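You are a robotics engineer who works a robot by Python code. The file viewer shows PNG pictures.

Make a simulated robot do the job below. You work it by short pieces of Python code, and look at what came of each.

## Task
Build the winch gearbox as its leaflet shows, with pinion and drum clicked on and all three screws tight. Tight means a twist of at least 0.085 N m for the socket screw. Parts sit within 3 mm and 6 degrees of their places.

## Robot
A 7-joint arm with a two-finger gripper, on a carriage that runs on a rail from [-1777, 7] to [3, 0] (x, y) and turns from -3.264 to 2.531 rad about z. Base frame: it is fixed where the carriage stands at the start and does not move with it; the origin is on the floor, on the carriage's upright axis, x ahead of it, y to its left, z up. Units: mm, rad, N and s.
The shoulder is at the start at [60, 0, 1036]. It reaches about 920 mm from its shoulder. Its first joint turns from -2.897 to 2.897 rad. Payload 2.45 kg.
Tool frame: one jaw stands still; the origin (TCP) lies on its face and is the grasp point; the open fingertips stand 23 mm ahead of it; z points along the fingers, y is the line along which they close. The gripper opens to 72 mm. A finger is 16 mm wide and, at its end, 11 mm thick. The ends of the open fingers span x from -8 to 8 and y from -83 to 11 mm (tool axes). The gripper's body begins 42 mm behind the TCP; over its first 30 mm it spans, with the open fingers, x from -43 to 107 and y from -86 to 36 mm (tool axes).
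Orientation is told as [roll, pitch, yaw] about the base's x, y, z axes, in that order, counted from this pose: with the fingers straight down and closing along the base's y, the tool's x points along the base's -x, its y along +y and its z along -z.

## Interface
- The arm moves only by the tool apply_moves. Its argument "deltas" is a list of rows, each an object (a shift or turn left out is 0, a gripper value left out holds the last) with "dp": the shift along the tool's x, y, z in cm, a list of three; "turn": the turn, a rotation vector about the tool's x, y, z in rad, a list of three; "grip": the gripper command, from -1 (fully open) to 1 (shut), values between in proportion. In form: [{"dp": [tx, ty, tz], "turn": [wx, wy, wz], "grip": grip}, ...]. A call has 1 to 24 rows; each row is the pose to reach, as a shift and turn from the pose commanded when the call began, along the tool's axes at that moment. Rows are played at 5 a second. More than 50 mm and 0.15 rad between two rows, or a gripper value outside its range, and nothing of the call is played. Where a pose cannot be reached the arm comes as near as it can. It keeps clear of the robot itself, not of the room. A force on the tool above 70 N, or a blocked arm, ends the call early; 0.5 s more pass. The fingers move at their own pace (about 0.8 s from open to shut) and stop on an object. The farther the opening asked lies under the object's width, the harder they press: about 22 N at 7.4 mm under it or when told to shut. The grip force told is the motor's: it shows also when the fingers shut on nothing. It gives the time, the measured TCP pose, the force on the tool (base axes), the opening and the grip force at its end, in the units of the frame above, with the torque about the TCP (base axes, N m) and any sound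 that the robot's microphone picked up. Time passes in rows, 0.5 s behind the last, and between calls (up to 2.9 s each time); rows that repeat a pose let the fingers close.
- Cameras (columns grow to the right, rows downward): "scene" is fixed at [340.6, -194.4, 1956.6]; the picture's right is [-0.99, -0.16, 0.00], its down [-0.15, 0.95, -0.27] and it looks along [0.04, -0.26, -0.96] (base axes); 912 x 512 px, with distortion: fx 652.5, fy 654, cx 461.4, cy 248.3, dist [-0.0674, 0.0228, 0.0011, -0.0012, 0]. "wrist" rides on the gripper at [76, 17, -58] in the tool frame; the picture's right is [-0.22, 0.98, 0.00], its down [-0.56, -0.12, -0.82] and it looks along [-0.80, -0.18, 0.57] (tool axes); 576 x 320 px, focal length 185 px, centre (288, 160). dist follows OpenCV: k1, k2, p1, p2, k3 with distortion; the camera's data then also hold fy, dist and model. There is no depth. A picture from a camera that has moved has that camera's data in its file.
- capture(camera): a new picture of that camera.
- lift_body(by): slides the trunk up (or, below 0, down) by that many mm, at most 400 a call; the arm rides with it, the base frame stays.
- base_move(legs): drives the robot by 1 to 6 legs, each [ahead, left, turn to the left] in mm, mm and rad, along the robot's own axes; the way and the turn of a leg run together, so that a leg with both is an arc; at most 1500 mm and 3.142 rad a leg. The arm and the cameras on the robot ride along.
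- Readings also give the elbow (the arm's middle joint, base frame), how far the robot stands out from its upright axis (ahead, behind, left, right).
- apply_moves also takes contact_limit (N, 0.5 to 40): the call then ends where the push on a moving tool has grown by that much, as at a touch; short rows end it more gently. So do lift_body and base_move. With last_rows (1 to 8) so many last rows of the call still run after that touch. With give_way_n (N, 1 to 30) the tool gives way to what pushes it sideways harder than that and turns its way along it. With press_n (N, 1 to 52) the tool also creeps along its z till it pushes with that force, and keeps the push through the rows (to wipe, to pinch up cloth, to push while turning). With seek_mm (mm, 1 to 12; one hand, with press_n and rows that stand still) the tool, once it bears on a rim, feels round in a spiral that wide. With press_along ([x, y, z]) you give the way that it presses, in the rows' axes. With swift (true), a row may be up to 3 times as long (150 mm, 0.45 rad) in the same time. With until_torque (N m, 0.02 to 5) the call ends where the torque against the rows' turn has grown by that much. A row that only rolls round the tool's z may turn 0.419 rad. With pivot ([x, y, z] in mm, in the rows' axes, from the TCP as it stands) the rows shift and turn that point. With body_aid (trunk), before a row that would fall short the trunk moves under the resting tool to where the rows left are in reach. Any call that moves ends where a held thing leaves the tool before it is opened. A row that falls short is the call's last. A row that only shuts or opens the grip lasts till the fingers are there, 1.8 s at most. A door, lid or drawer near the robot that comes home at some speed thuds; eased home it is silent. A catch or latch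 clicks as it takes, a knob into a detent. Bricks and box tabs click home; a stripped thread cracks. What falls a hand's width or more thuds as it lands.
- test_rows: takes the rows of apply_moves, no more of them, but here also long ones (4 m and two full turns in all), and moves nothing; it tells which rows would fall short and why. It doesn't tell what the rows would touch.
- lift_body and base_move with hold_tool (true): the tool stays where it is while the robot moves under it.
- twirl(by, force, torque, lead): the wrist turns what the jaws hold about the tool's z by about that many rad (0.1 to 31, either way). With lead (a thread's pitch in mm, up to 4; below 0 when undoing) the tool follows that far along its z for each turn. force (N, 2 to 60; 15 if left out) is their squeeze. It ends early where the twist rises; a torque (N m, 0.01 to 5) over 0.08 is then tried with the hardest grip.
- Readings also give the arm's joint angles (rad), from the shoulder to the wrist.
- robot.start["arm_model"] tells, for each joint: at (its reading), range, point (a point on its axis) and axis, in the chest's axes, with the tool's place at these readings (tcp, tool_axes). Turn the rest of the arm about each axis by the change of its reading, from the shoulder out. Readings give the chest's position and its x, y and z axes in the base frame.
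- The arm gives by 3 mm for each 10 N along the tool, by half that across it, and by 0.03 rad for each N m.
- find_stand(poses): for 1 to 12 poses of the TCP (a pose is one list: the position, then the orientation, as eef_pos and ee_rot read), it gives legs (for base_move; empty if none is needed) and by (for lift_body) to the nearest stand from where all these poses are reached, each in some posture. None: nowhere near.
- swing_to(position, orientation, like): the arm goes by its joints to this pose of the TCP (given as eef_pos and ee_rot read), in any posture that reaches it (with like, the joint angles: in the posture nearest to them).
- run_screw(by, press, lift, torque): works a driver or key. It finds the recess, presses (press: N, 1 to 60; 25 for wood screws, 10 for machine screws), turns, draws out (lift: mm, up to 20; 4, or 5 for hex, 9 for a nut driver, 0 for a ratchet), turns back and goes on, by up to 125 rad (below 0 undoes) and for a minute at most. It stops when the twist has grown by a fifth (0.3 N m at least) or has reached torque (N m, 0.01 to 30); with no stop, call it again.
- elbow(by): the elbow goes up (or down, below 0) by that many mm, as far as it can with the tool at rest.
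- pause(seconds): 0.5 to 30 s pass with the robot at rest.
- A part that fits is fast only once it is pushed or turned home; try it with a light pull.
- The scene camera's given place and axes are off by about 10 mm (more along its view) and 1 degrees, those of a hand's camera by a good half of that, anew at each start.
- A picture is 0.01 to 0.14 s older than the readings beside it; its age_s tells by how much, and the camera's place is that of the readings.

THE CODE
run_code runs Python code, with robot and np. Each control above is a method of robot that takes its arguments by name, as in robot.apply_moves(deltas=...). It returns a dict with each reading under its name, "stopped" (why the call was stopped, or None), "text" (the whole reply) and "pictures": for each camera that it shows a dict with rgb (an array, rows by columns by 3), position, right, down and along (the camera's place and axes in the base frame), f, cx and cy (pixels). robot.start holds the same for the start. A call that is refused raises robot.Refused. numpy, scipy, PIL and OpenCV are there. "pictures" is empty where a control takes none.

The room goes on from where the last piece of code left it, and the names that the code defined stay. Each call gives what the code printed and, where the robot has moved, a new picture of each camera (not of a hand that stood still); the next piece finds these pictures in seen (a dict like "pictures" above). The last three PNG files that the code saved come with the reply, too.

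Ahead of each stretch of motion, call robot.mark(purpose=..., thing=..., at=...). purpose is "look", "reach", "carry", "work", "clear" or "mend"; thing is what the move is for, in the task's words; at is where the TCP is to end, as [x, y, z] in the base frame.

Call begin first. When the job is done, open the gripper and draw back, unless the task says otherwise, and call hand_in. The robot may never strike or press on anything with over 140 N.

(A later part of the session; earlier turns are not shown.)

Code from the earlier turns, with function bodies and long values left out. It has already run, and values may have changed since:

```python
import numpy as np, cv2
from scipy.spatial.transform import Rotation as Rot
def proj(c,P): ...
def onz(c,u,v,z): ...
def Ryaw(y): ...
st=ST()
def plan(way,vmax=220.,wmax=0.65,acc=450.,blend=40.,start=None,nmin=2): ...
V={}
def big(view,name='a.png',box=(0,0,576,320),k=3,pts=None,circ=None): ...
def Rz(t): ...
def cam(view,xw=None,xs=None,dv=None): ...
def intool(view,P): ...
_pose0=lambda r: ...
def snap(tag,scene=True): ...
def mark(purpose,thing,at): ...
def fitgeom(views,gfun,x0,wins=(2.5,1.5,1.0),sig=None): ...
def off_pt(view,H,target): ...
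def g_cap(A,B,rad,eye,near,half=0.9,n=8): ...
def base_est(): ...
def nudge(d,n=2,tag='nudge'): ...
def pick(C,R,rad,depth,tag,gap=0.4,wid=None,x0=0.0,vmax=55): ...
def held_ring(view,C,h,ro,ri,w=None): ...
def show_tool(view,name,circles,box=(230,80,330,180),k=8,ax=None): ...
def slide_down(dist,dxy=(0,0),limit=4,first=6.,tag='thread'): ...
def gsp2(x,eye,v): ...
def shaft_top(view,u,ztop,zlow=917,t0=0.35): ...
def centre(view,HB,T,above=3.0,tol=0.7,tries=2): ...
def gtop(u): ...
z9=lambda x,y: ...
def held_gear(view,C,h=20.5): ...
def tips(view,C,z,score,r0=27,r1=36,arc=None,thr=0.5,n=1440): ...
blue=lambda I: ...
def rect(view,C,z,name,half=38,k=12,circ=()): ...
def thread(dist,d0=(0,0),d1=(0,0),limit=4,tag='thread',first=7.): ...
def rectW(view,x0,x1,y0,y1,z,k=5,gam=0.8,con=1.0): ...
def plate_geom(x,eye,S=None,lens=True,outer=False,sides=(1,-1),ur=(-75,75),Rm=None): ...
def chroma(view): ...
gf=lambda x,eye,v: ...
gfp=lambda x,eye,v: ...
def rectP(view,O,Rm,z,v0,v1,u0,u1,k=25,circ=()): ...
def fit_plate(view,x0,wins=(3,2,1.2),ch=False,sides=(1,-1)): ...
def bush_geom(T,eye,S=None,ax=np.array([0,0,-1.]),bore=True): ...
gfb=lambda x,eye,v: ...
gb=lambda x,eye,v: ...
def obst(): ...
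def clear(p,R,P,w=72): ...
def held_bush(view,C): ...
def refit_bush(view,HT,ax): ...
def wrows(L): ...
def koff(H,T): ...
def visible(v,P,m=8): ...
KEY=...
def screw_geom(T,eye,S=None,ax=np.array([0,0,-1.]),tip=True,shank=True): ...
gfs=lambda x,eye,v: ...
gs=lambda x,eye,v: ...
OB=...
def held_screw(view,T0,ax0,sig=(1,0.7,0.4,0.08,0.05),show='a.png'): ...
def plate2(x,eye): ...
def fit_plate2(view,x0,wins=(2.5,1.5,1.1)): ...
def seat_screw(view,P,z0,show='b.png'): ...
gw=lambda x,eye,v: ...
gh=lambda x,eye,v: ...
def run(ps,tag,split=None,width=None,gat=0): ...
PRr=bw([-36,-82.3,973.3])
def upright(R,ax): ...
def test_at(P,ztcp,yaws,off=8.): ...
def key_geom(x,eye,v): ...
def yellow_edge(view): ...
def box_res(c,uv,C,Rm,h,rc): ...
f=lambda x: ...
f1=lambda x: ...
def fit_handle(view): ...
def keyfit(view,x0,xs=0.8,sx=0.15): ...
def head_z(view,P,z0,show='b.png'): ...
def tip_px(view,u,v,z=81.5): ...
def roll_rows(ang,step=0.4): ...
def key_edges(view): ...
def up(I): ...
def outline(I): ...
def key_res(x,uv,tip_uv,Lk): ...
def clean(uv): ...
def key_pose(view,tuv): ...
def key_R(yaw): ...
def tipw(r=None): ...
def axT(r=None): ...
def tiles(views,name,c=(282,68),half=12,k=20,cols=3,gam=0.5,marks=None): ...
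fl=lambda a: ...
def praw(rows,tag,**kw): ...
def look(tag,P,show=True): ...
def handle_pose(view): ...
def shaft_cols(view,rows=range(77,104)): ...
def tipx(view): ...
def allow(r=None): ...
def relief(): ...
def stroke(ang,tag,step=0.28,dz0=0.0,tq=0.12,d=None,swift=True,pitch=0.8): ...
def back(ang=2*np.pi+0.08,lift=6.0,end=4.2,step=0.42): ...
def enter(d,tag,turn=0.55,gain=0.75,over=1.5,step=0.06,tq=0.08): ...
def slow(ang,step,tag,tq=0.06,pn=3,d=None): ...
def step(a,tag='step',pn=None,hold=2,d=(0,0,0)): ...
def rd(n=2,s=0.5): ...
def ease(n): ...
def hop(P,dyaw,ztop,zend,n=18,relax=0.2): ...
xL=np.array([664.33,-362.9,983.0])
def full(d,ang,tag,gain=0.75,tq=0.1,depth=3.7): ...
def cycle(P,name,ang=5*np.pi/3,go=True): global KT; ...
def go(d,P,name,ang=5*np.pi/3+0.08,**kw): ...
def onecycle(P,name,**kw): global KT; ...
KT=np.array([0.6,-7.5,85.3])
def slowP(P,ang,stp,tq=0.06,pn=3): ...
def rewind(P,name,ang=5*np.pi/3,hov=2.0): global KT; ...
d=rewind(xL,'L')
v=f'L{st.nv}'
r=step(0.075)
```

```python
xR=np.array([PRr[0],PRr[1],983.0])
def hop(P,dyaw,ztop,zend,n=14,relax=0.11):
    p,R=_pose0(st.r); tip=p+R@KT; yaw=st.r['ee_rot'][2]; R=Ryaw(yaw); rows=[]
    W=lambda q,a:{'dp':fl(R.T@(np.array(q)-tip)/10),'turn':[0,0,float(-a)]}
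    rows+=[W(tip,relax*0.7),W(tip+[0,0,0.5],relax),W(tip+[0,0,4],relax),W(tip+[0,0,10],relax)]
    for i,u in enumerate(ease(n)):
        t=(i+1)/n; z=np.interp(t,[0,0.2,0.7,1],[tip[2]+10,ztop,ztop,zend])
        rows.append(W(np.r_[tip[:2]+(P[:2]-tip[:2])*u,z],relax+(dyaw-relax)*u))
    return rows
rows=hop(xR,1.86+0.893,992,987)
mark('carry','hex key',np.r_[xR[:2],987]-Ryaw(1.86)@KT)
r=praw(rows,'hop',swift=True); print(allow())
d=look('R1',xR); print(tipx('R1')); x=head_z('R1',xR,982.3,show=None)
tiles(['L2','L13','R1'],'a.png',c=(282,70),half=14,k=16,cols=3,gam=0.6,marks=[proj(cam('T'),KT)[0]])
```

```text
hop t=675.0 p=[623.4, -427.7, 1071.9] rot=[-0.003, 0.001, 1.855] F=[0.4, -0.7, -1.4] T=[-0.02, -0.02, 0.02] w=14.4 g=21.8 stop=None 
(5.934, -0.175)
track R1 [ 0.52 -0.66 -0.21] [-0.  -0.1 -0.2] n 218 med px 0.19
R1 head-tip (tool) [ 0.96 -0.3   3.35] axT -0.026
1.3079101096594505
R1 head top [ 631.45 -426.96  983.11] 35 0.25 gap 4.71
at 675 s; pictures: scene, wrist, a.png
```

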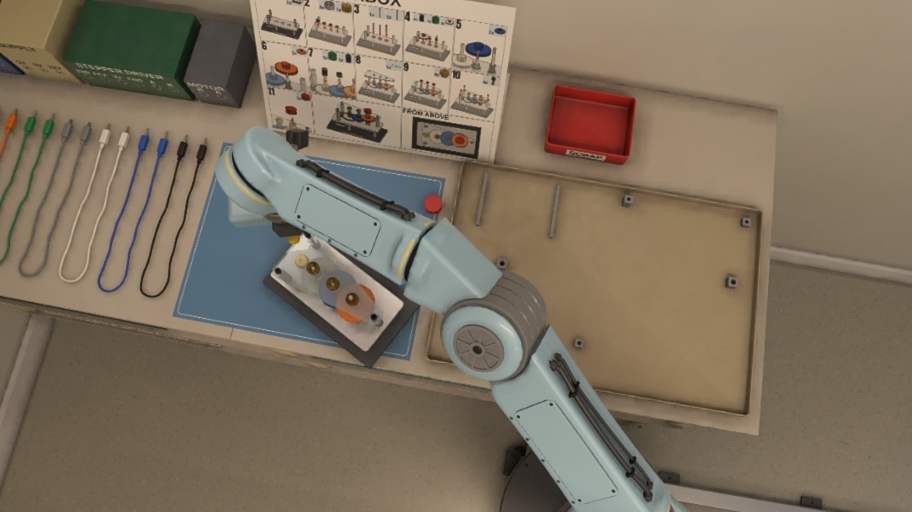

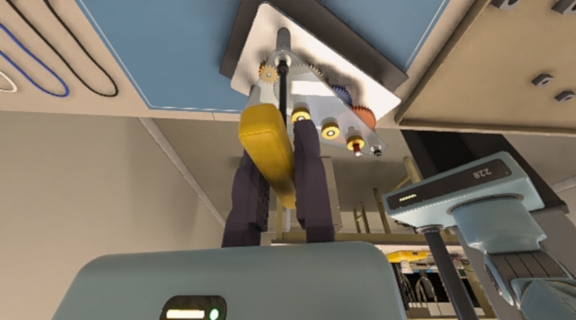

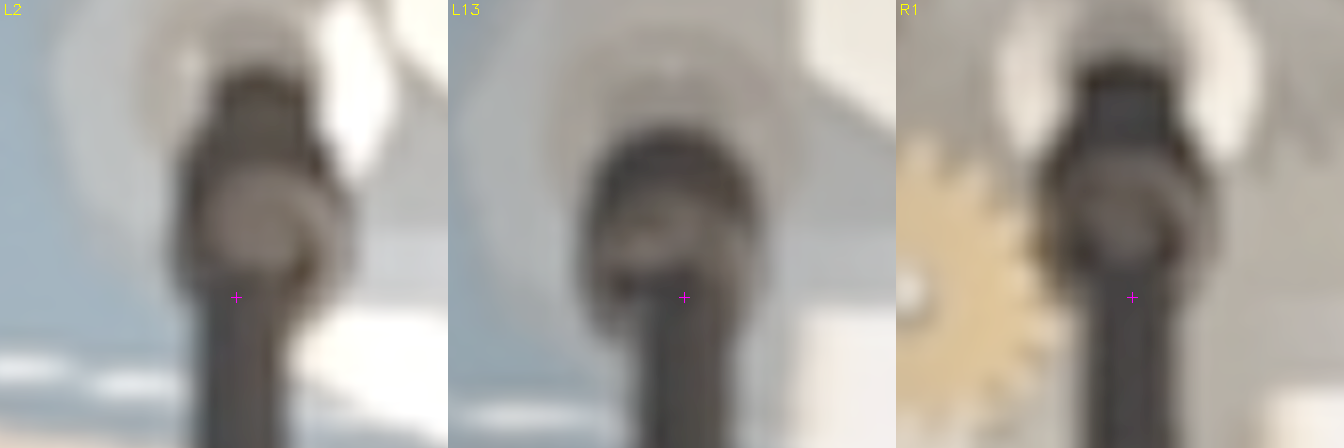

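```python
KT=np.array([0.45,-7.42,85.3]); xR=np.array([631.47,-426.93,983.1]); d=intool('R1',xR)-KT; print(d)
mark('work','screw',np.r_[xR[:2],975.8]-Ryaw(0)@KT)
r=enter(d,'enter',turn=1.15,step=0.09,gain=0.85,over=1.6)
d=look('R2',xR); print(tipx('R2'),tipw()-xR); st.nv=2
if not r['stopped'] and r['contact_force'][2]<2.5 and d[2]<-0.8:
    r=praw(stroke(0.705+3.46,'s',step=0.28,dz0=min(2.6,4.1+d[2])),'stroke',swift=True,until_torque=0.1); print(allow())
    st.nv=3; look('R3',xR); print(tipx('R3'),tipw()-xR); head_z('R3',xR,981.8,show=None)
tiles(['R1','R2',st.view],'a.png',c=(282,70),half=14,k=16,cols=3,gam=0.6,marks=[proj(cam('T'),KT)[0]])
```

```text
[ 0.86  -0.247  3.254]
enter t=678.5 p=[626.8, -421.8, 1066.4] rot=[-0.004, -0.003, 0.703] F=[-1.1, -0.1, 4.2] T=[0.02, 0.1, 0.01] w=14.4 g=22.0 stop=None 
track R2 [-0.05 -0.1   0.1 ] [-0.  -0.   0.1] n 138 med px 0.35
R2 head-tip (tool) [-0.33  0.15 -1.14] axT -0.017
-0.3288306231656717 [-0.189 -0.885 -0.971]
at 679 s; pictures: scene, wrist, a.png
```

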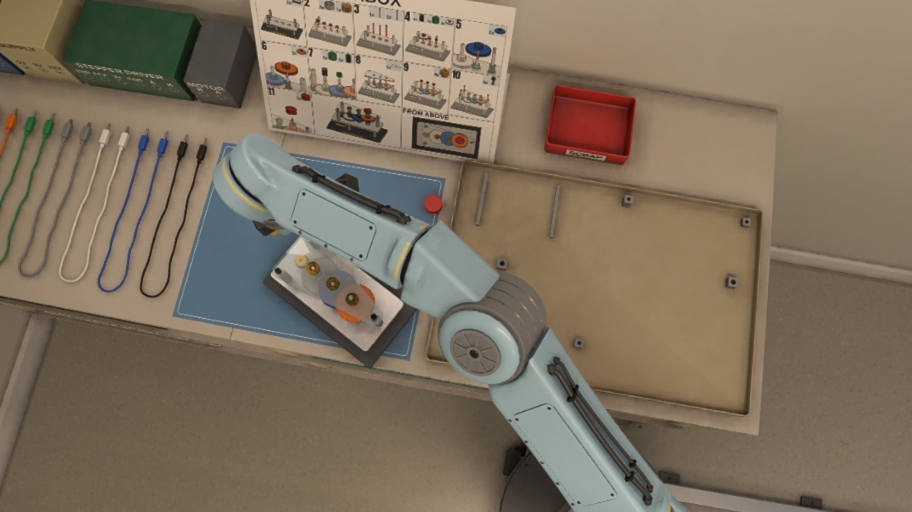

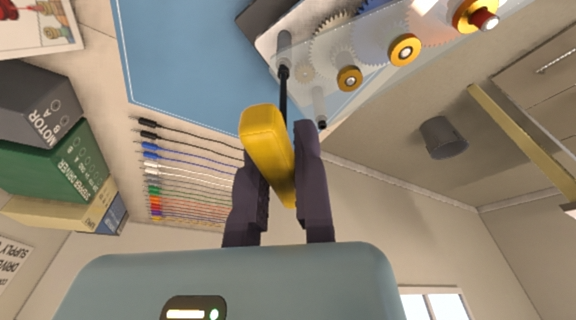

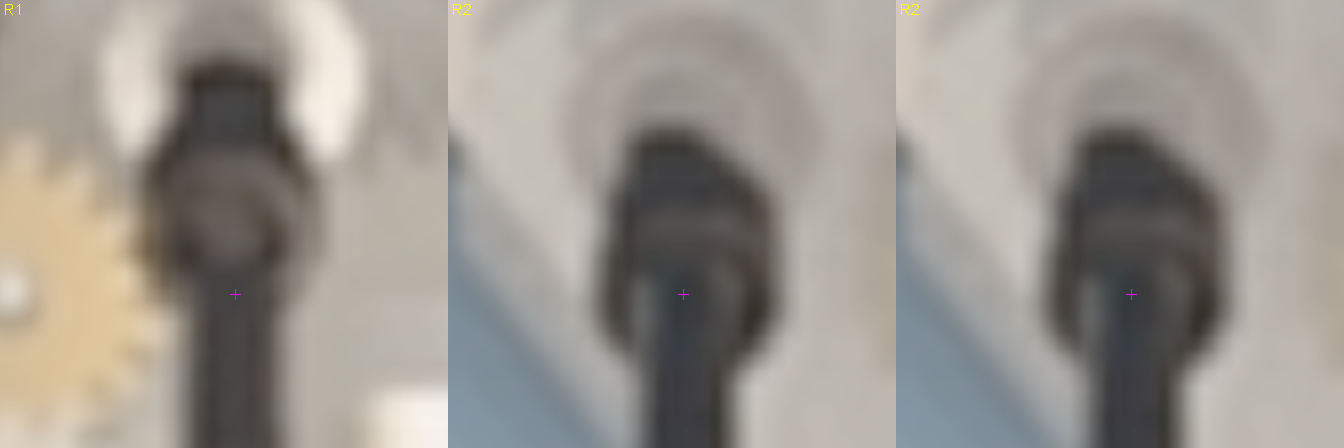

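```python
r=praw(stroke(0.703+3.46,'s',step=0.28,dz0=0.9),'stroke',swift=True,until_torque=0.1); print(allow())
st.nv=3; look('R3',xR); print(tipx('R3'),tipw()-xR); head_z('R3',xR,981.8,show=None)
tiles(['R1','R2',st.view],'a.png',c=(282,70),half=14,k=16,cols=3,gam=0.6,marks=[proj(cam('T'),KT)[0]])
```

```text
stroke t=682.2 p=[627.5, -434.5, 1064.2] rot=[-0.008, 0.003, 2.826] F=[-1.3, 1.8, 0.0] T=[0.15, 0.11, 0.02] w=14.4 g=21.7 stop=None 
(0.524, -5.411)
track R3 [-0.11 -0.87 -0.74] [-0.5  0.1  0.4] n 165 med px 0.21
R3 head-tip (tool) [-0.   -0.51 -4.91] axT -0.005
1.1526397291901511 [ 0.356  0.043 -4.453]
R3 head top [ 631.4  -427.14  981.79] 34 0.11 gap 3.39
at 682 s; pictures: scene, wrist, a.png
```

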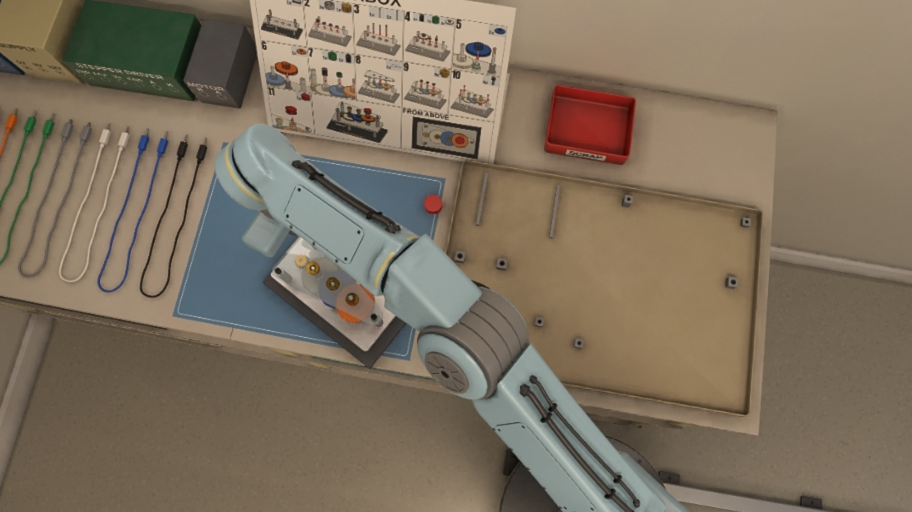

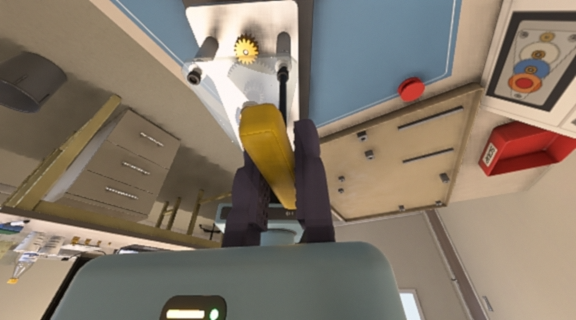

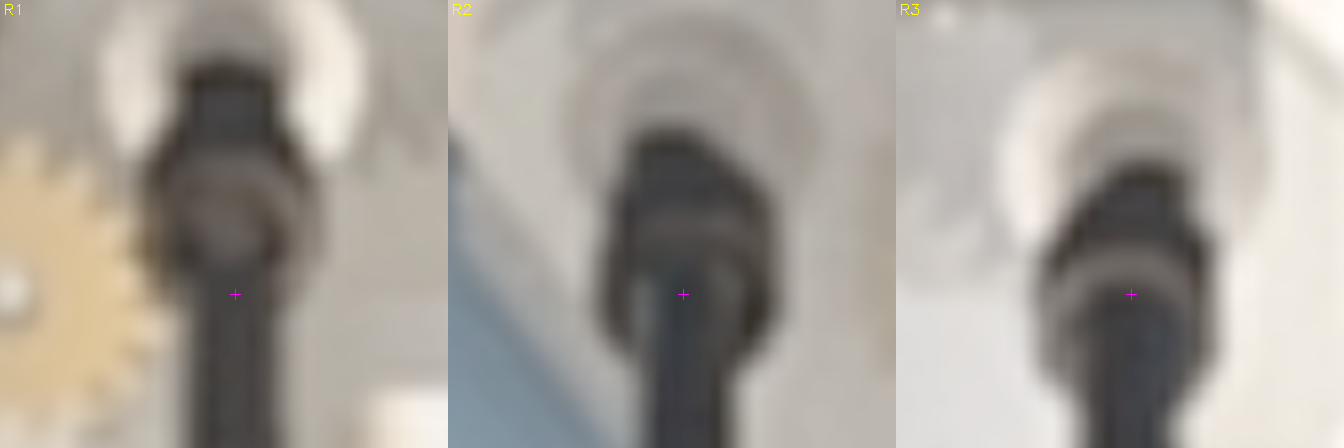

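```python
xR[2]=982.4
for i in range(3):
    d=rewind(xR,'R')
    if np.linalg.norm(d[:2])>2.6 or d[2]<0.3: print('CHECK'); break
    r=go(d,xR,'R',gain=0.85); head_z(st.v2,xR,xR[2]-1.5,show=None); xR[2]-=0.665
    if r['stopped'] or r['contact_force'][2]>7: break
tiles(['R3',st.v1,st.v2],'a.png',c=(282,70),half=14,k=16,cols=3,gam=0.6,marks=[proj(cam('T'),KT)[0]])
```

```text
back t=686.1 p=[622.4, -427.1, 1070.7] rot=[-0.002, 0.002, 1.855] F=[0.3, -0.2, -0.5] T=[-0.03, 0.01, -0.02] w=14.4 g=21.9 stop=None 
track R4 [ 0.68 -0.32  0.48] [ 0.2  0.  -0.4] n 227 med px 0.21
R4 head-tip (tool) [0.71 1.2  3.04] axT 0.018
  d [0.77 1.01 3.04] u 282.75 KT [ 0.7  -7.38 85.3 ]
stroke t=691.6 p=[626.8, -434.7, 1064.8] rot=[-0.004, 0.005, 2.82] F=[-1.0, 1.6, 0.6] T=[0.14, 0.04, 0.06] w=14.4 g=21.6 stop=None 
track R5 [ 1.03 -0.15 -0.85] [-0.2 -0.3  0.4] n 167 med px 0.26
R5 head-tip (tool) [ 1.25 -0.69 -4.69] axT -0.048
  tip z 978.8 977.71 tipx 4.05
R5 head top [ 631.51 -427.    981.08] 34 0.1 gap 2.68
back t=695.6 p=[623.5, -428.6, 1068.4] rot=[-0.002, 0.004, 1.854] F=[-0.1, 0.7, -1.1] T=[0.0, 0.02, -0.02] w=14.4 g=22.1 stop=None 
track R6 [ 0.67 -0.5  -0.02] [-0.  -0.2  0.6] n 217 med px 0.21
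R6 head-tip (tool) [-0.91 -0.47  1.77] axT 0.025
  d [-0.95 -0.33  1.77] u 281.86 KT [ 1.65 -7.77 85.3 ]
stroke t=700.9 p=[626.3, -433.0, 1065.0] rot=[0.001, 0.009, 2.816] F=[0.1, -0.7, 4.0] T=[-0.01, -0.06, 0.0] w=14.4 g=22.4 stop=None 
track R7 [ 0.87 -0.61 -0.57] [-0.4 -0.2  0.3] n 155 med px 0.29
R7 head-tip (tool) [ 0.44  0.02 -2.94] axT -0.004
  tip z 979.09 978.8 tipx 3.13
R7 head top [ 631.49 -427.07  979.95] 38 0.29 gap 1.55
back t=704.8 p=[623.9, -429.0, 1068.7] rot=[-0.003, -0.002, 1.853] F=[0.2, -0.9, -0.6] T=[-0.01, 0.01, 0.01] w=14.4 g=21.8 stop=None 
track R8 [-0.05 -1.02  0.35] [-0.   0.1  0.7] n 219 med px 0.22
R8 head-tip (tool) [-1.4   0.28  2.58] axT -0.017
  d [-1.33  0.06  2.58] u 282.12 KT [ 1.94 -7.58 85.3 ]
stroke t=710.2 p=[627.2, -431.3, 1061.5] rot=[0.004, -0.001, 2.821] F=[0.2, -2.5, 0.8] T=[-0.18, -0.01, -0.01] w=14.4 g=22.0 stop=None 
track R9 [ 0.38 -0.99 -0.82] [-0.5 -0.1  0.5] n 159 med px 0.26
R9 head-tip (tool) [ 0.01  0.72 -5.26] axT -0.002
  tip z 976.48 975.81 tipx 0.76
R9 head top [ 631.59 -426.93  979.63] 38 0.2 gap 1.23
at 710 s; pictures: scene, wrist, a.png
```

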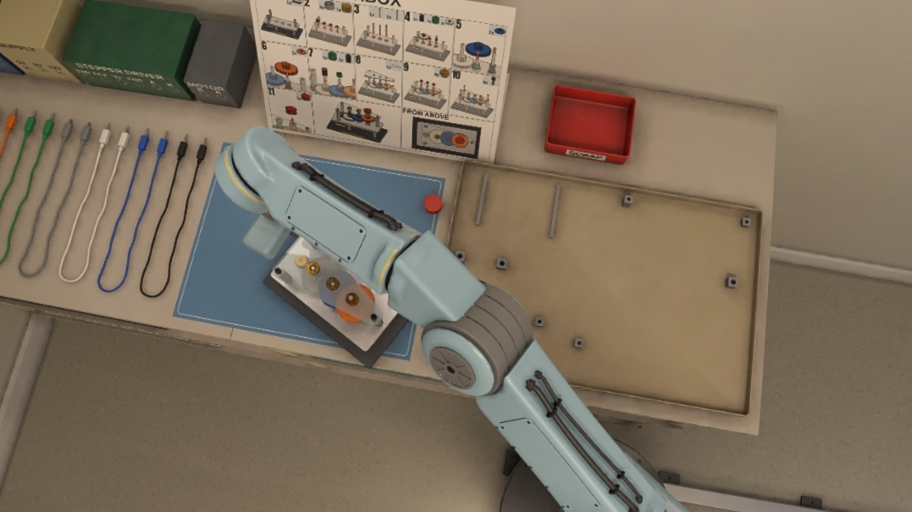

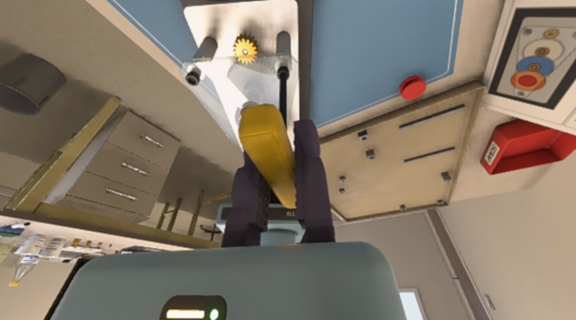

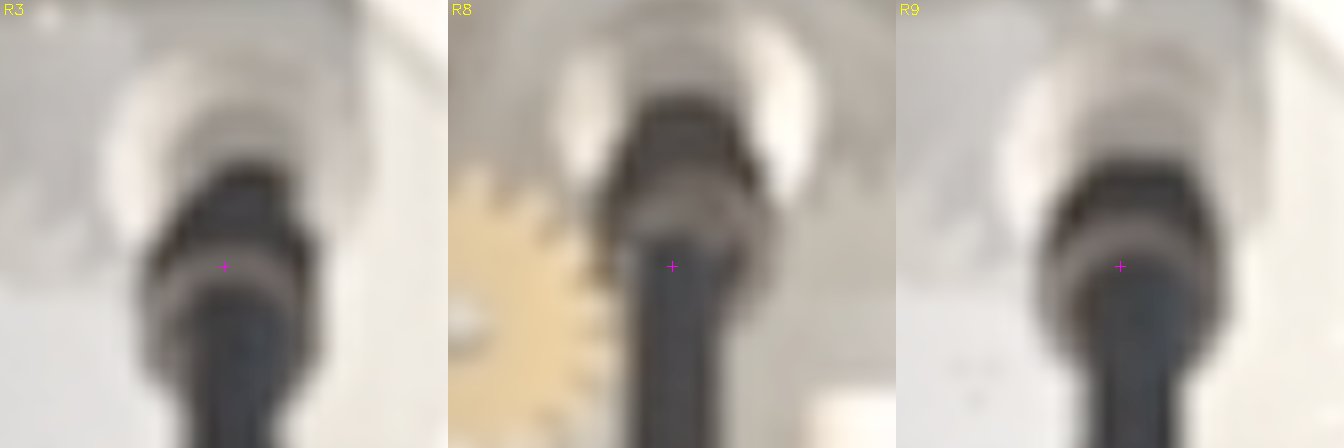

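```python
print(xR); xR[2]=980.1
d=rewind(xR,'R')
if np.linalg.norm(d[:2])<2.6 and d[2]>0.3:
    r=enter(d,'enter',turn=0.45,step=0.11,gain=0.85,over=2.0); print(tipw()-xR)
    if not r['stopped']: r=slowP(xR,3.4,0.143)
    if not r['stopped']: r=slowP(xR,1.466,0.135)
st.nv+=1; v=f'R{st.nv}'; look(v,xR); head_z(v,xR,978.8,show=None); print(tipx(v),allow())
tiles(['R9',st.v1,v],'a.png',c=(282,70),half=14,k=16,cols=3,gam=0.6,marks=[proj(cam('T'),KT)[0]])
```

```text
[ 631.47  -426.93   980.405]
back t=714.3 p=[622.0, -427.6, 1067.7] rot=[0.0, 0.005, 1.848] F=[-0.3, 1.0, -0.3] T=[-0.05, 0.0, 0.02] w=14.4 g=22.0 stop=None 
track R10 [ 0.87 -1.56 -0.46] [-0.4 -0.3  0.6] n 213 med px 0.2
R10 head-tip (tool) [-1.13 -0.48  2.51] axT -0.012
  d [-1.03 -0.81  2.51] u 282.8 KT [ 1.95 -7.07 85.3 ]
enter t=716.2 p=[623.8, -423.6, 1064.8] rot=[-0.009, 0.004, 1.404] F=[-0.2, -2.0, 3.3] T=[-0.28, -0.03, 0.02] w=14.4 g=21.6 stop=None 
[-0.199 -0.06  -0.273]
turn t=722.6 p=[637.0, -431.2, 1060.8] rot=[0.002, 0.0, -2.0] F=[-0.3, -1.7, 3.1] T=[-0.11, -0.02, 0.04] w=14.4 g=21.8 stop=None 
   tip [ 0.64  1.06 -4.14] 975.96 axT -0.029
turn t=725.3 p=[625.7, -431.4, 1061.1] rot=[0.005, 0.009, 2.822] F=[0.8, -1.4, 3.5] T=[-0.11, -0.12, -0.02] w=14.4 g=21.5 stop=None 
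   tip [-0.22  0.26 -3.85] 976.25 axT 0.009
track R11 [ 0.66 -0.27 -0.92] [-0.3 -0.2  0.4] n 163 med px 0.27
R11 head-tip (tool) [ 0.08  0.21 -4.71] axT 0.009
R11 head top [ 631.57 -426.91  979.47] 38 0.18 gap 1.07
0.9902447917561908 (0.698, -5.585)
at 725 s; pictures: scene, wrist, a.png
```

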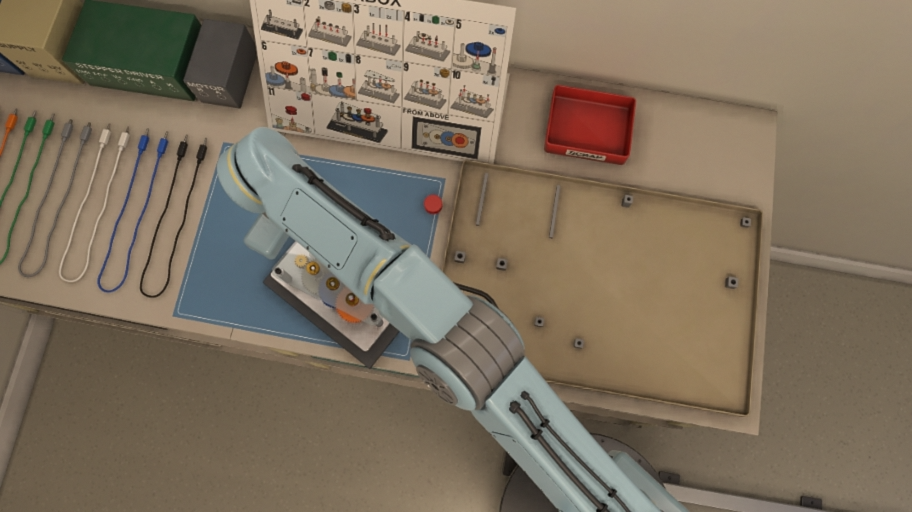

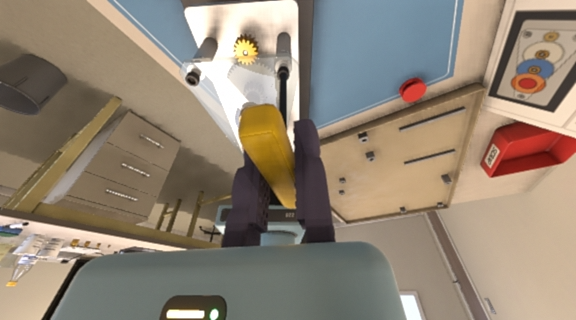

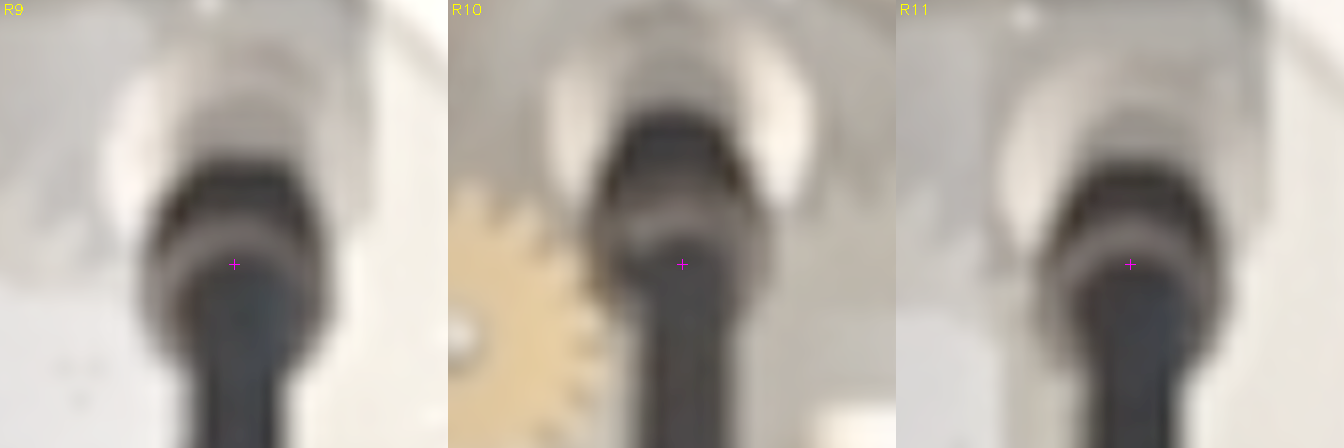

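```python
xR[2]=979.4
d=rewind(xR,'R')
if np.linalg.norm(d[:2])<2.6 and d[2]>0.3:
    r=enter(d,'enter',turn=0.4,step=0.1,gain=0.85,over=2.0); print(tipw()-xR)
    if not r['stopped']: r=slowP(xR,2.88,0.12)
    if not r['stopped']: r=slowP(xR,2.036,0.12)
st.nv+=1; v=f'R{st.nv}'; look(v,xR); head_z(v,xR,978.5,show=None); print(tipx(v),allow())
tiles(['R11',st.v1,v],'a.png',c=(282,70),half=14,k=16,cols=3,gam=0.6,marks=[proj(cam('T'),KT)[0]])
```

```text
back t=729.2 p=[623.7, -425.3, 1067.8] rot=[0.0, 0.006, 1.848] F=[0.0, 0.5, -0.1] T=[0.02, 0.0, 0.0] w=14.4 g=22.1 stop=None 
track R12 [ 0.05 -0.9  -0.19] [-0.1 -0.   0.9] n 219 med px 0.29
R12 head-tip (tool) [0.55 0.06 2.24] axT 0.004
  d [ 0.58 -0.05  2.24] u 282.86 KT [ 2.03 -6.94 85.3 ]
enter t=731.0 p=[623.4, -424.5, 1064.6] rot=[-0.008, -0.003, 1.457] F=[0.0, 0.2, 3.3] T=[0.03, -0.08, 0.01] w=14.4 g=22.1 stop=None 
[ 0.125  0.128 -0.102]
turn t=736.3 p=[638.1, -425.6, 1061.0] rot=[0.0, -0.006, -1.238] F=[-0.5, -0.7, 1.1] T=[0.0, 0.03, -0.05] w=14.4 g=21.6 stop=stopped in row 24: the torque grew by the amount asked; the commanded pose is now the measured one stopped in row 24: the torque grew by the amount asked; the commanded pose is now the measured one
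   tip [ 0.28  0.46 -3.67] 975.73 axT 0.055
track R13 [0.7  0.3  0.03] [ 0.  -0.2  0.1] n 83 med px 0.2
R13 head-tip (tool) [-0.1  -0.72 -3.76] axT 0.055
R13 head top [ 631.53 -426.83  978.69] 38 0.15 gap 0.29
3.003497999575771 (2.967, -3.142)
at 736 s; pictures: scene, wrist, a.png
```

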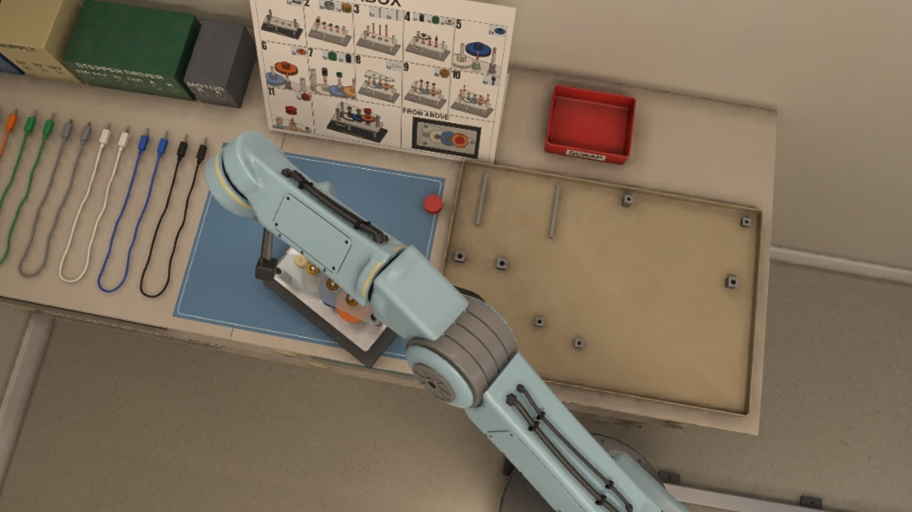

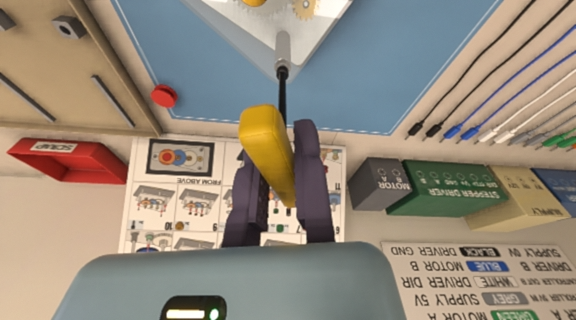

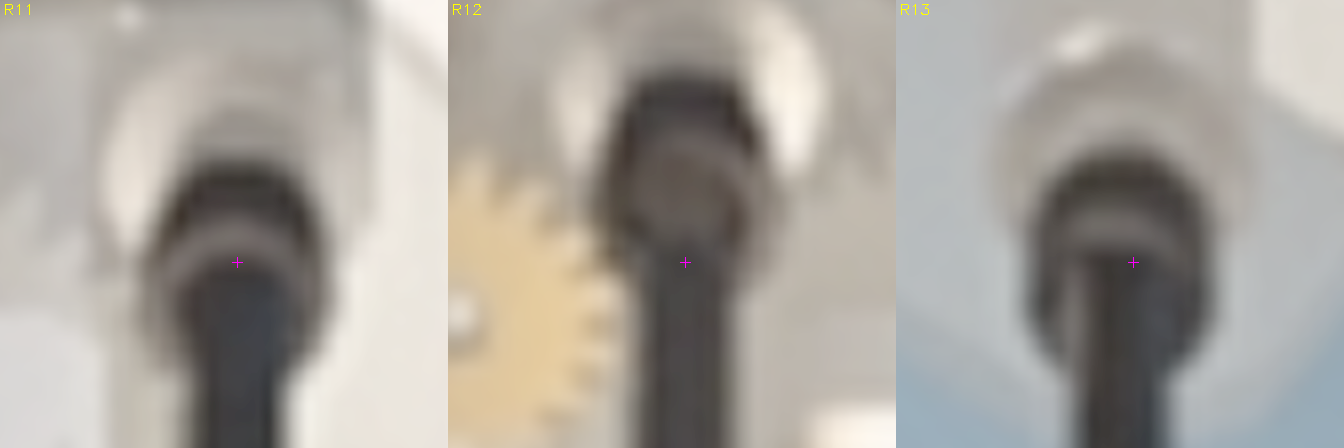

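```python
r=step(0.24,d=(0,0,0.9)); rd(2)
```

```text
step t=738.3 p=[639.3, -427.8, 1061.0] rot=[-0.005, 0.0, -1.47] F=[-1.2, 1.2, 1.5] T=[-0.01, 0.0, 0.15] w=15.3 g=21.9 stop=None 
   tip [ 131.11 -107.19   -4.2 ] axT -0.157
[-1.7, 0.9, 1.9] [-0.06, 0.12, 0.11] ['mean force: [-1.27, 1.3, 2.75]']
[-0.9, 0.0, 2.3] [-0.04, 0.09, 0.12] ['mean force: [-1.23, 0.31, 2.61]']
axT [-0.114 -0.119] -0.116
at 739 s; pictures: scene, wrist
```

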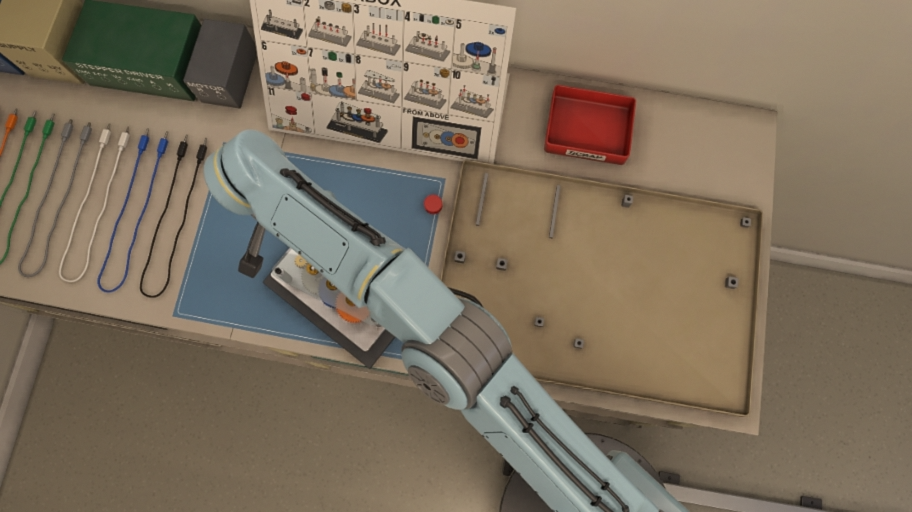

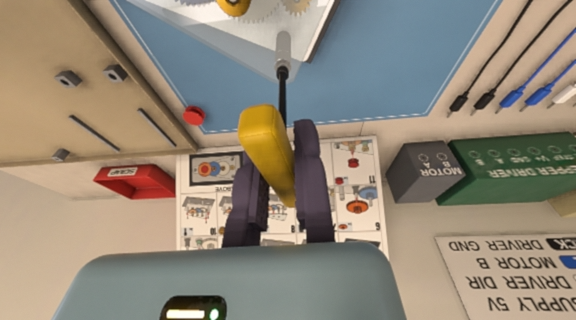

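```python
print(OB if not isinstance(OB,np.ndarray) else OB.shape); print(np.array(KEY).shape)
big('p22','a.png',(0,0,576,320),2); big('g22','b.png',(200,20,360,160),6)
for v in ['p22','g22']: print(V[v]['r']['eef_pos'],V[v]['r']['ee_rot'],V[v]['r']['joint angles'] if 'joint angles' in V[v]['r'] else '', V[v].get('dv'))
```

```text
(1248, 3)
(77, 3)
[120.3, -595.4, 994.7] [0.003, 0.007, 0.0] [0.955, 0.759, 0.143, 1.576, -0.398, 0.956, -1.585] [1.1 0.  0.  0.  0.  0. ]
[120.1, -600.5, 948.6] [-0.001, -0.001, 0.0] [0.956, 0.841, 0.141, 1.573, -0.38, 0.86, -1.552] None
at 739 s; pictures: a.png, b.png
```

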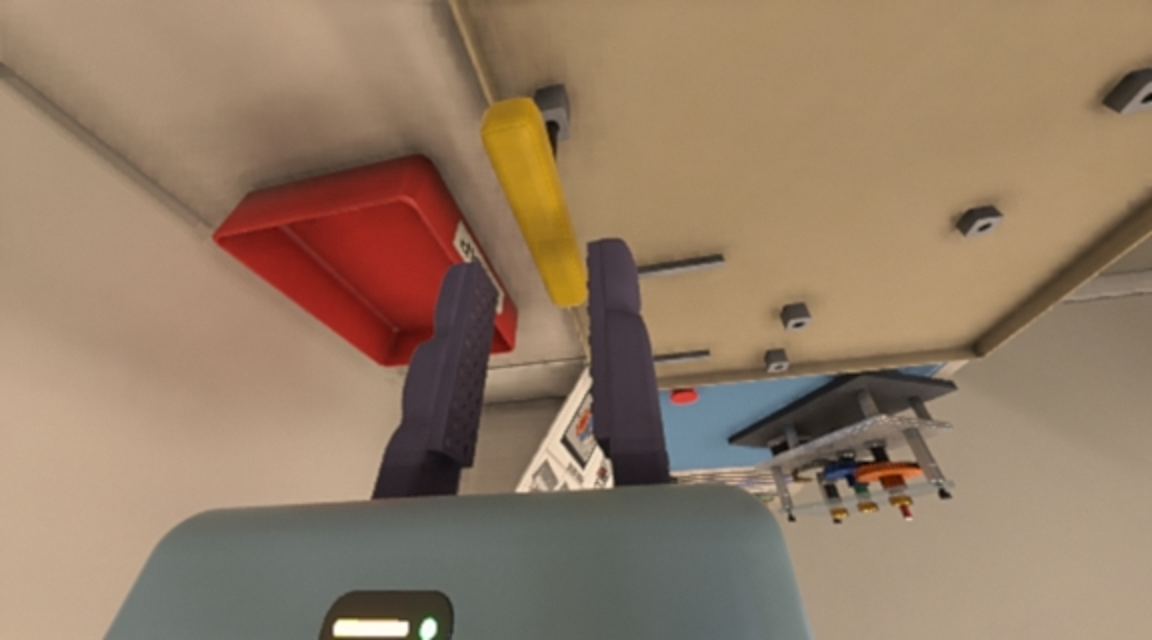

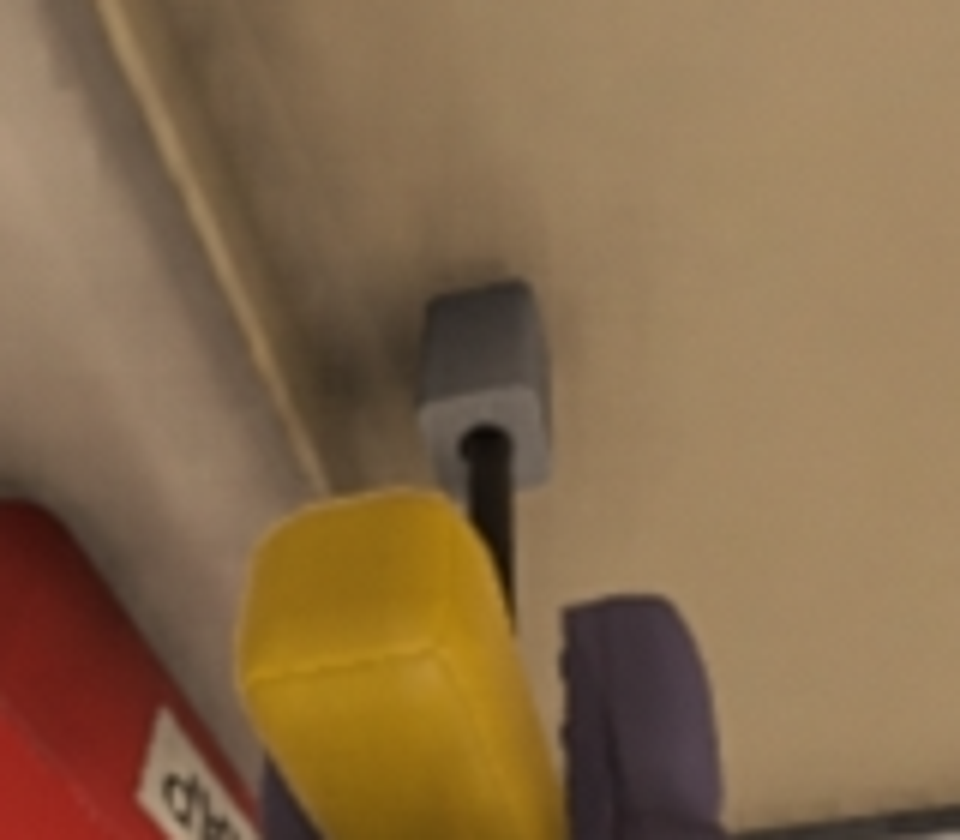

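```python
KT=np.array([2.0,-7.3,85.2]); KA=np.array([0.017,0,1.]); KA/=np.linalg.norm(KA)
HK=np.array([120.9,-608.4,889.]); Rk=key_R(0.0)
p,R=base_est(); tip=p+R@KT; R1=Rz(0.125)@R if False else R@Rot.from_rotvec([0,0,-0.125]).as_matrix()
T_=lambda t,R:(np.array(t,float)-R@KT,R)
pre=[T_(tip,R@Rot.from_rotvec([0,0,-0.085]).as_matrix()),T_(tip+[0,0,0.5],R1),T_(tip+[0,0,4],R1),T_(tip+[0,0,11],R1)]
way=[T_(tip+[-4,-1,22],R1),T_([330,-520,985],key_R(-0.55)),T_(HK+[4,1.5,36],Rk),T_(HK+[0,0,11],Rk)]
ps=pre+plan(way,start=pre[-1],blend=30); print(len(ps))
for q in ps[::2]: print(q[0].round(0),(q[0]+q[1]@KT).round(0),clear(q[0],q[1],OB,15))
print(OB.min(0),OB.max(0))
```

```text
20
[ 640. -427. 1060.] [ 632. -426.  975.] {'body': np.float64(107.2), 'back': np.float64(137.2), 'fing': np.float64(57.9)}
[ 640. -426. 1064.] [ 632. -426.  979.] {'body': np.float64(111.2), 'back': np.float64(141.2), 'fing': np.float64(61.9)}
[ 637. -427. 1079.] [ 629. -427.  994.] {'body': np.float64(126.0), 'back': np.float64(156.0), 'fing': np.float64(76.7)}
[ 574. -445. 1080.] [ 567. -447.  994.] {'body': np.float64(126.0), 'back': np.float64(156.0), 'fing': np.float64(85.7)}
[ 491. -469. 1076.] [ 484. -472.  991.] {'body': np.float64(142.9), 'back': np.float64(169.3), 'fing': np.float64(122.0)}
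[ 408. -493. 1073.] [ 402. -498.  988.] {'body': np.float64(199.2), 'back': np.float64(220.7), 'fing': np.float64(172.0)}
[ 326. -518. 1067.] [ 322. -524.  982.] {'body': np.float64(239.7), 'back': np.float64(267.3), 'fing': np.float64(190.3)}
[ 248. -549. 1045.] [ 245. -556.  960.] {'body': np.float64(251.6), 'back': np.float64(277.1), 'fing': np.float64(228.4)}
[ 171. -581. 1023.] [ 169. -588.  938.] {'body': np.float64(290.9), 'back': np.float64(311.3), 'fing': np.float64(289.0)}
[ 123. -601.  994.] [ 122. -608.  909.] {'body': np.float64(317.9), 'back': np.float64(334.1), 'fing': np.float64(328.3)}
[ 417.    -452.901  880.   ] [ 697.172 -269.001  995.   ]
at 739 s; pictures: none, as the robot has not moved
```

```python
mark('carry','hex key',HK+[0,0,-25.5]-Rk@KT)
r=run(ps,'to holder'); snap('K1',False)
h=intool('K1',HK); print(h-KT,tipw()-HK)
tiles(['R12','g22','K1'],'a.png',c=(282,68),half=20,k=12,cols=3,gam=0.7,marks=[proj(cam('T'),KT)[0],proj(cam('K1'),HK)[0]])
```

```text
to holder t=743.7 p=[119.1, -598.5, 982.5] rot=[0.001, -0.023, -0.013] F=[-0.2, 0.0, -0.8] T=[0.02, 0.04, -0.03] w=15.2 g=21.9 stop=None 
[-1.59  -2.805  8.978] [-1.757  2.722  8.708]
at 744 s; pictures: scene, wrist, a.png
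```

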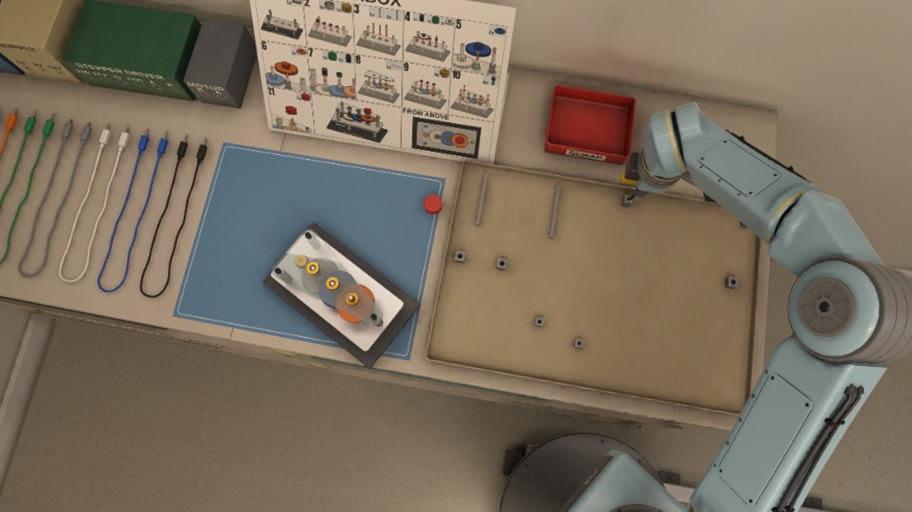

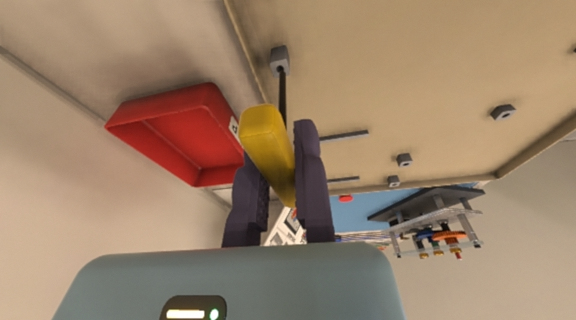

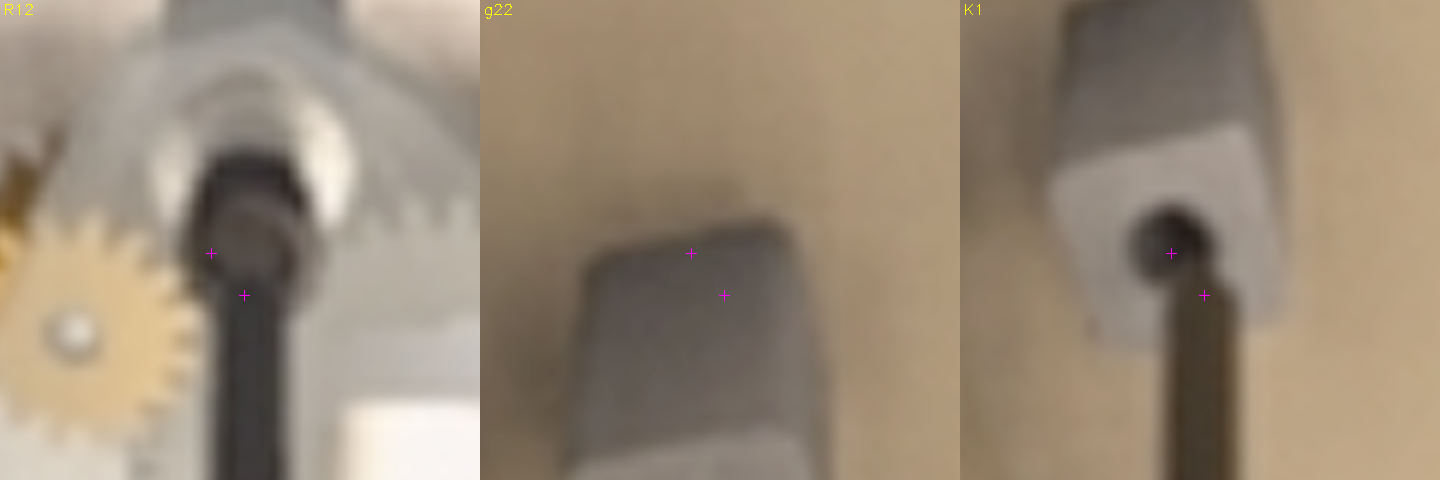

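```python
def holeP(view,z=889.):
    x,n,e=fitgeom([view],lambda x,eye,v:tuple(q for q in g_cap(np.array([x[0],x[1],z+1]),np.array([x[0],x[1],z]),3.2,eye,True,1.9,24)),HK[:2],wins=(2.0,1.3,1.0)); return np.r_[x,z],n,e
Hh=onz(cam('K1'),279.6,68.6,889.); print(Hh)
o=0.6*koff(KT,Hh)+0.4*off_pt('K1',KT,Hh); print(o,koff(KT,Hh),off_pt('K1',KT,Hh))
nudge([-o[0],-o[1],-(o[2]-3.5)],n=2); snap('K2',False); print(intool('K2',Hh)-KT,koff(KT,Hh))
tiles(['K1','K2'],'a.png',c=(282,70),half=14,k=20,cols=2,gam=0.7,marks=[proj(cam('T'),KT)[0],proj(cam('K2'),Hh)[0]])
```

```text
[ 120.453 -608.307  889.   ]
[-1.122  2.856  8.956] [-0.992  2.939  8.967] [-1.317  2.731  8.939]
nudge t=744.4 p=[120.4, -602.2, 977.3] rot=[0.0, -0.022, -0.002] F=[-0.3, 0.0, -1.4] T=[-0.01, 0.0, 0.0] w=15.2 g=22.4 stop=None 
[-0.527  0.381  2.995] [-0.126 -0.235  3.238]
at 744 s; pictures: scene, wrist, a.png
```

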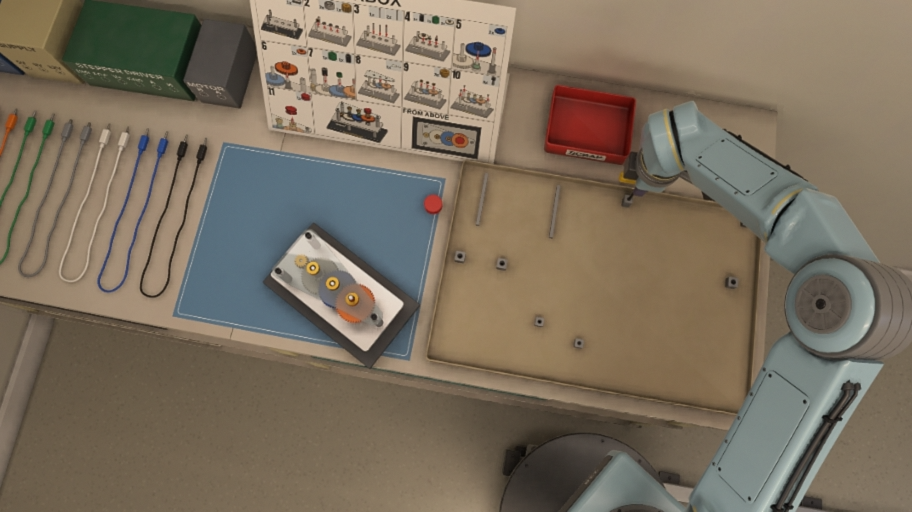

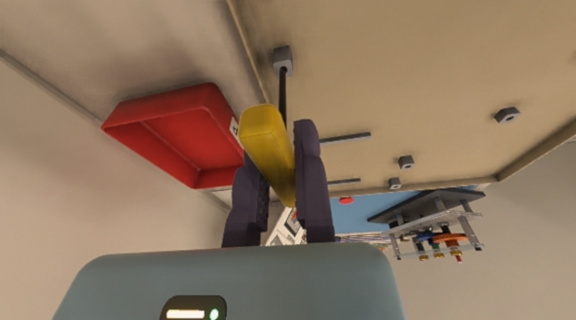

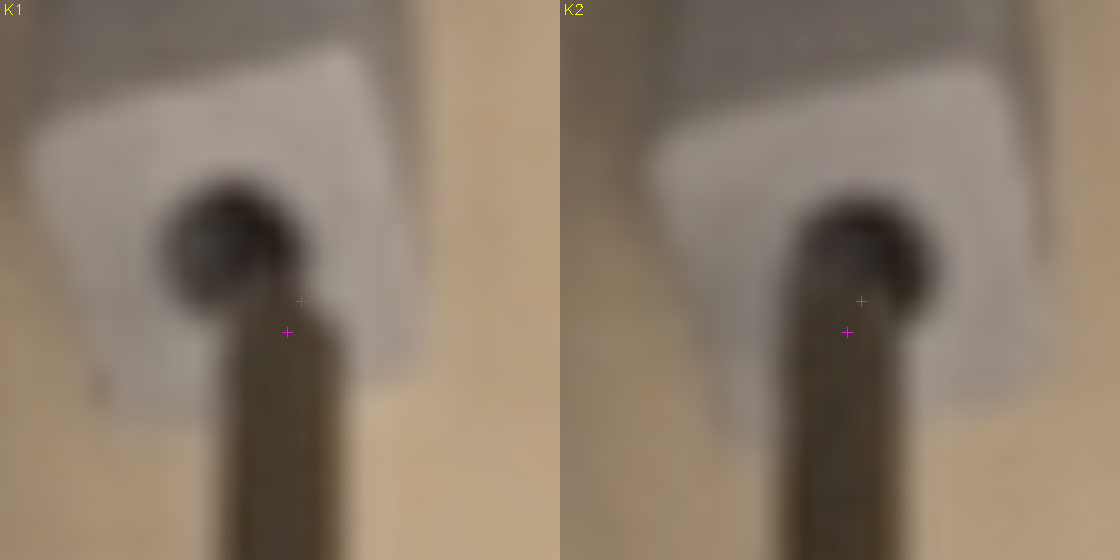

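```python
r=thread(31.0,d0=(-0.4,0.55),limit=4,first=7.); print(tipw()); snap('K3',False)
big('K3','a.png',(200,20,360,160),6)
```

```text
thread t=746.1 p=[121.3, -601.4, 970.9] rot=[0.0, -0.022, -0.004] F=[-0.2, 0.5, -0.6] T=[0.03, -0.06, 0.0] w=15.2 g=21.7 stop=stopped in row 6: the force on the tool changed by as much as was asked; the commanded pose now lies on the row's line, as far along as the tool got stopped in row 6: the force on the tool changed by as much as was asked; the commanded pose now lies on the row's line, as far along as the tool got
[ 121.547 -607.951  886.277]
at 746 s; pictures: scene, wrist, a.png
```

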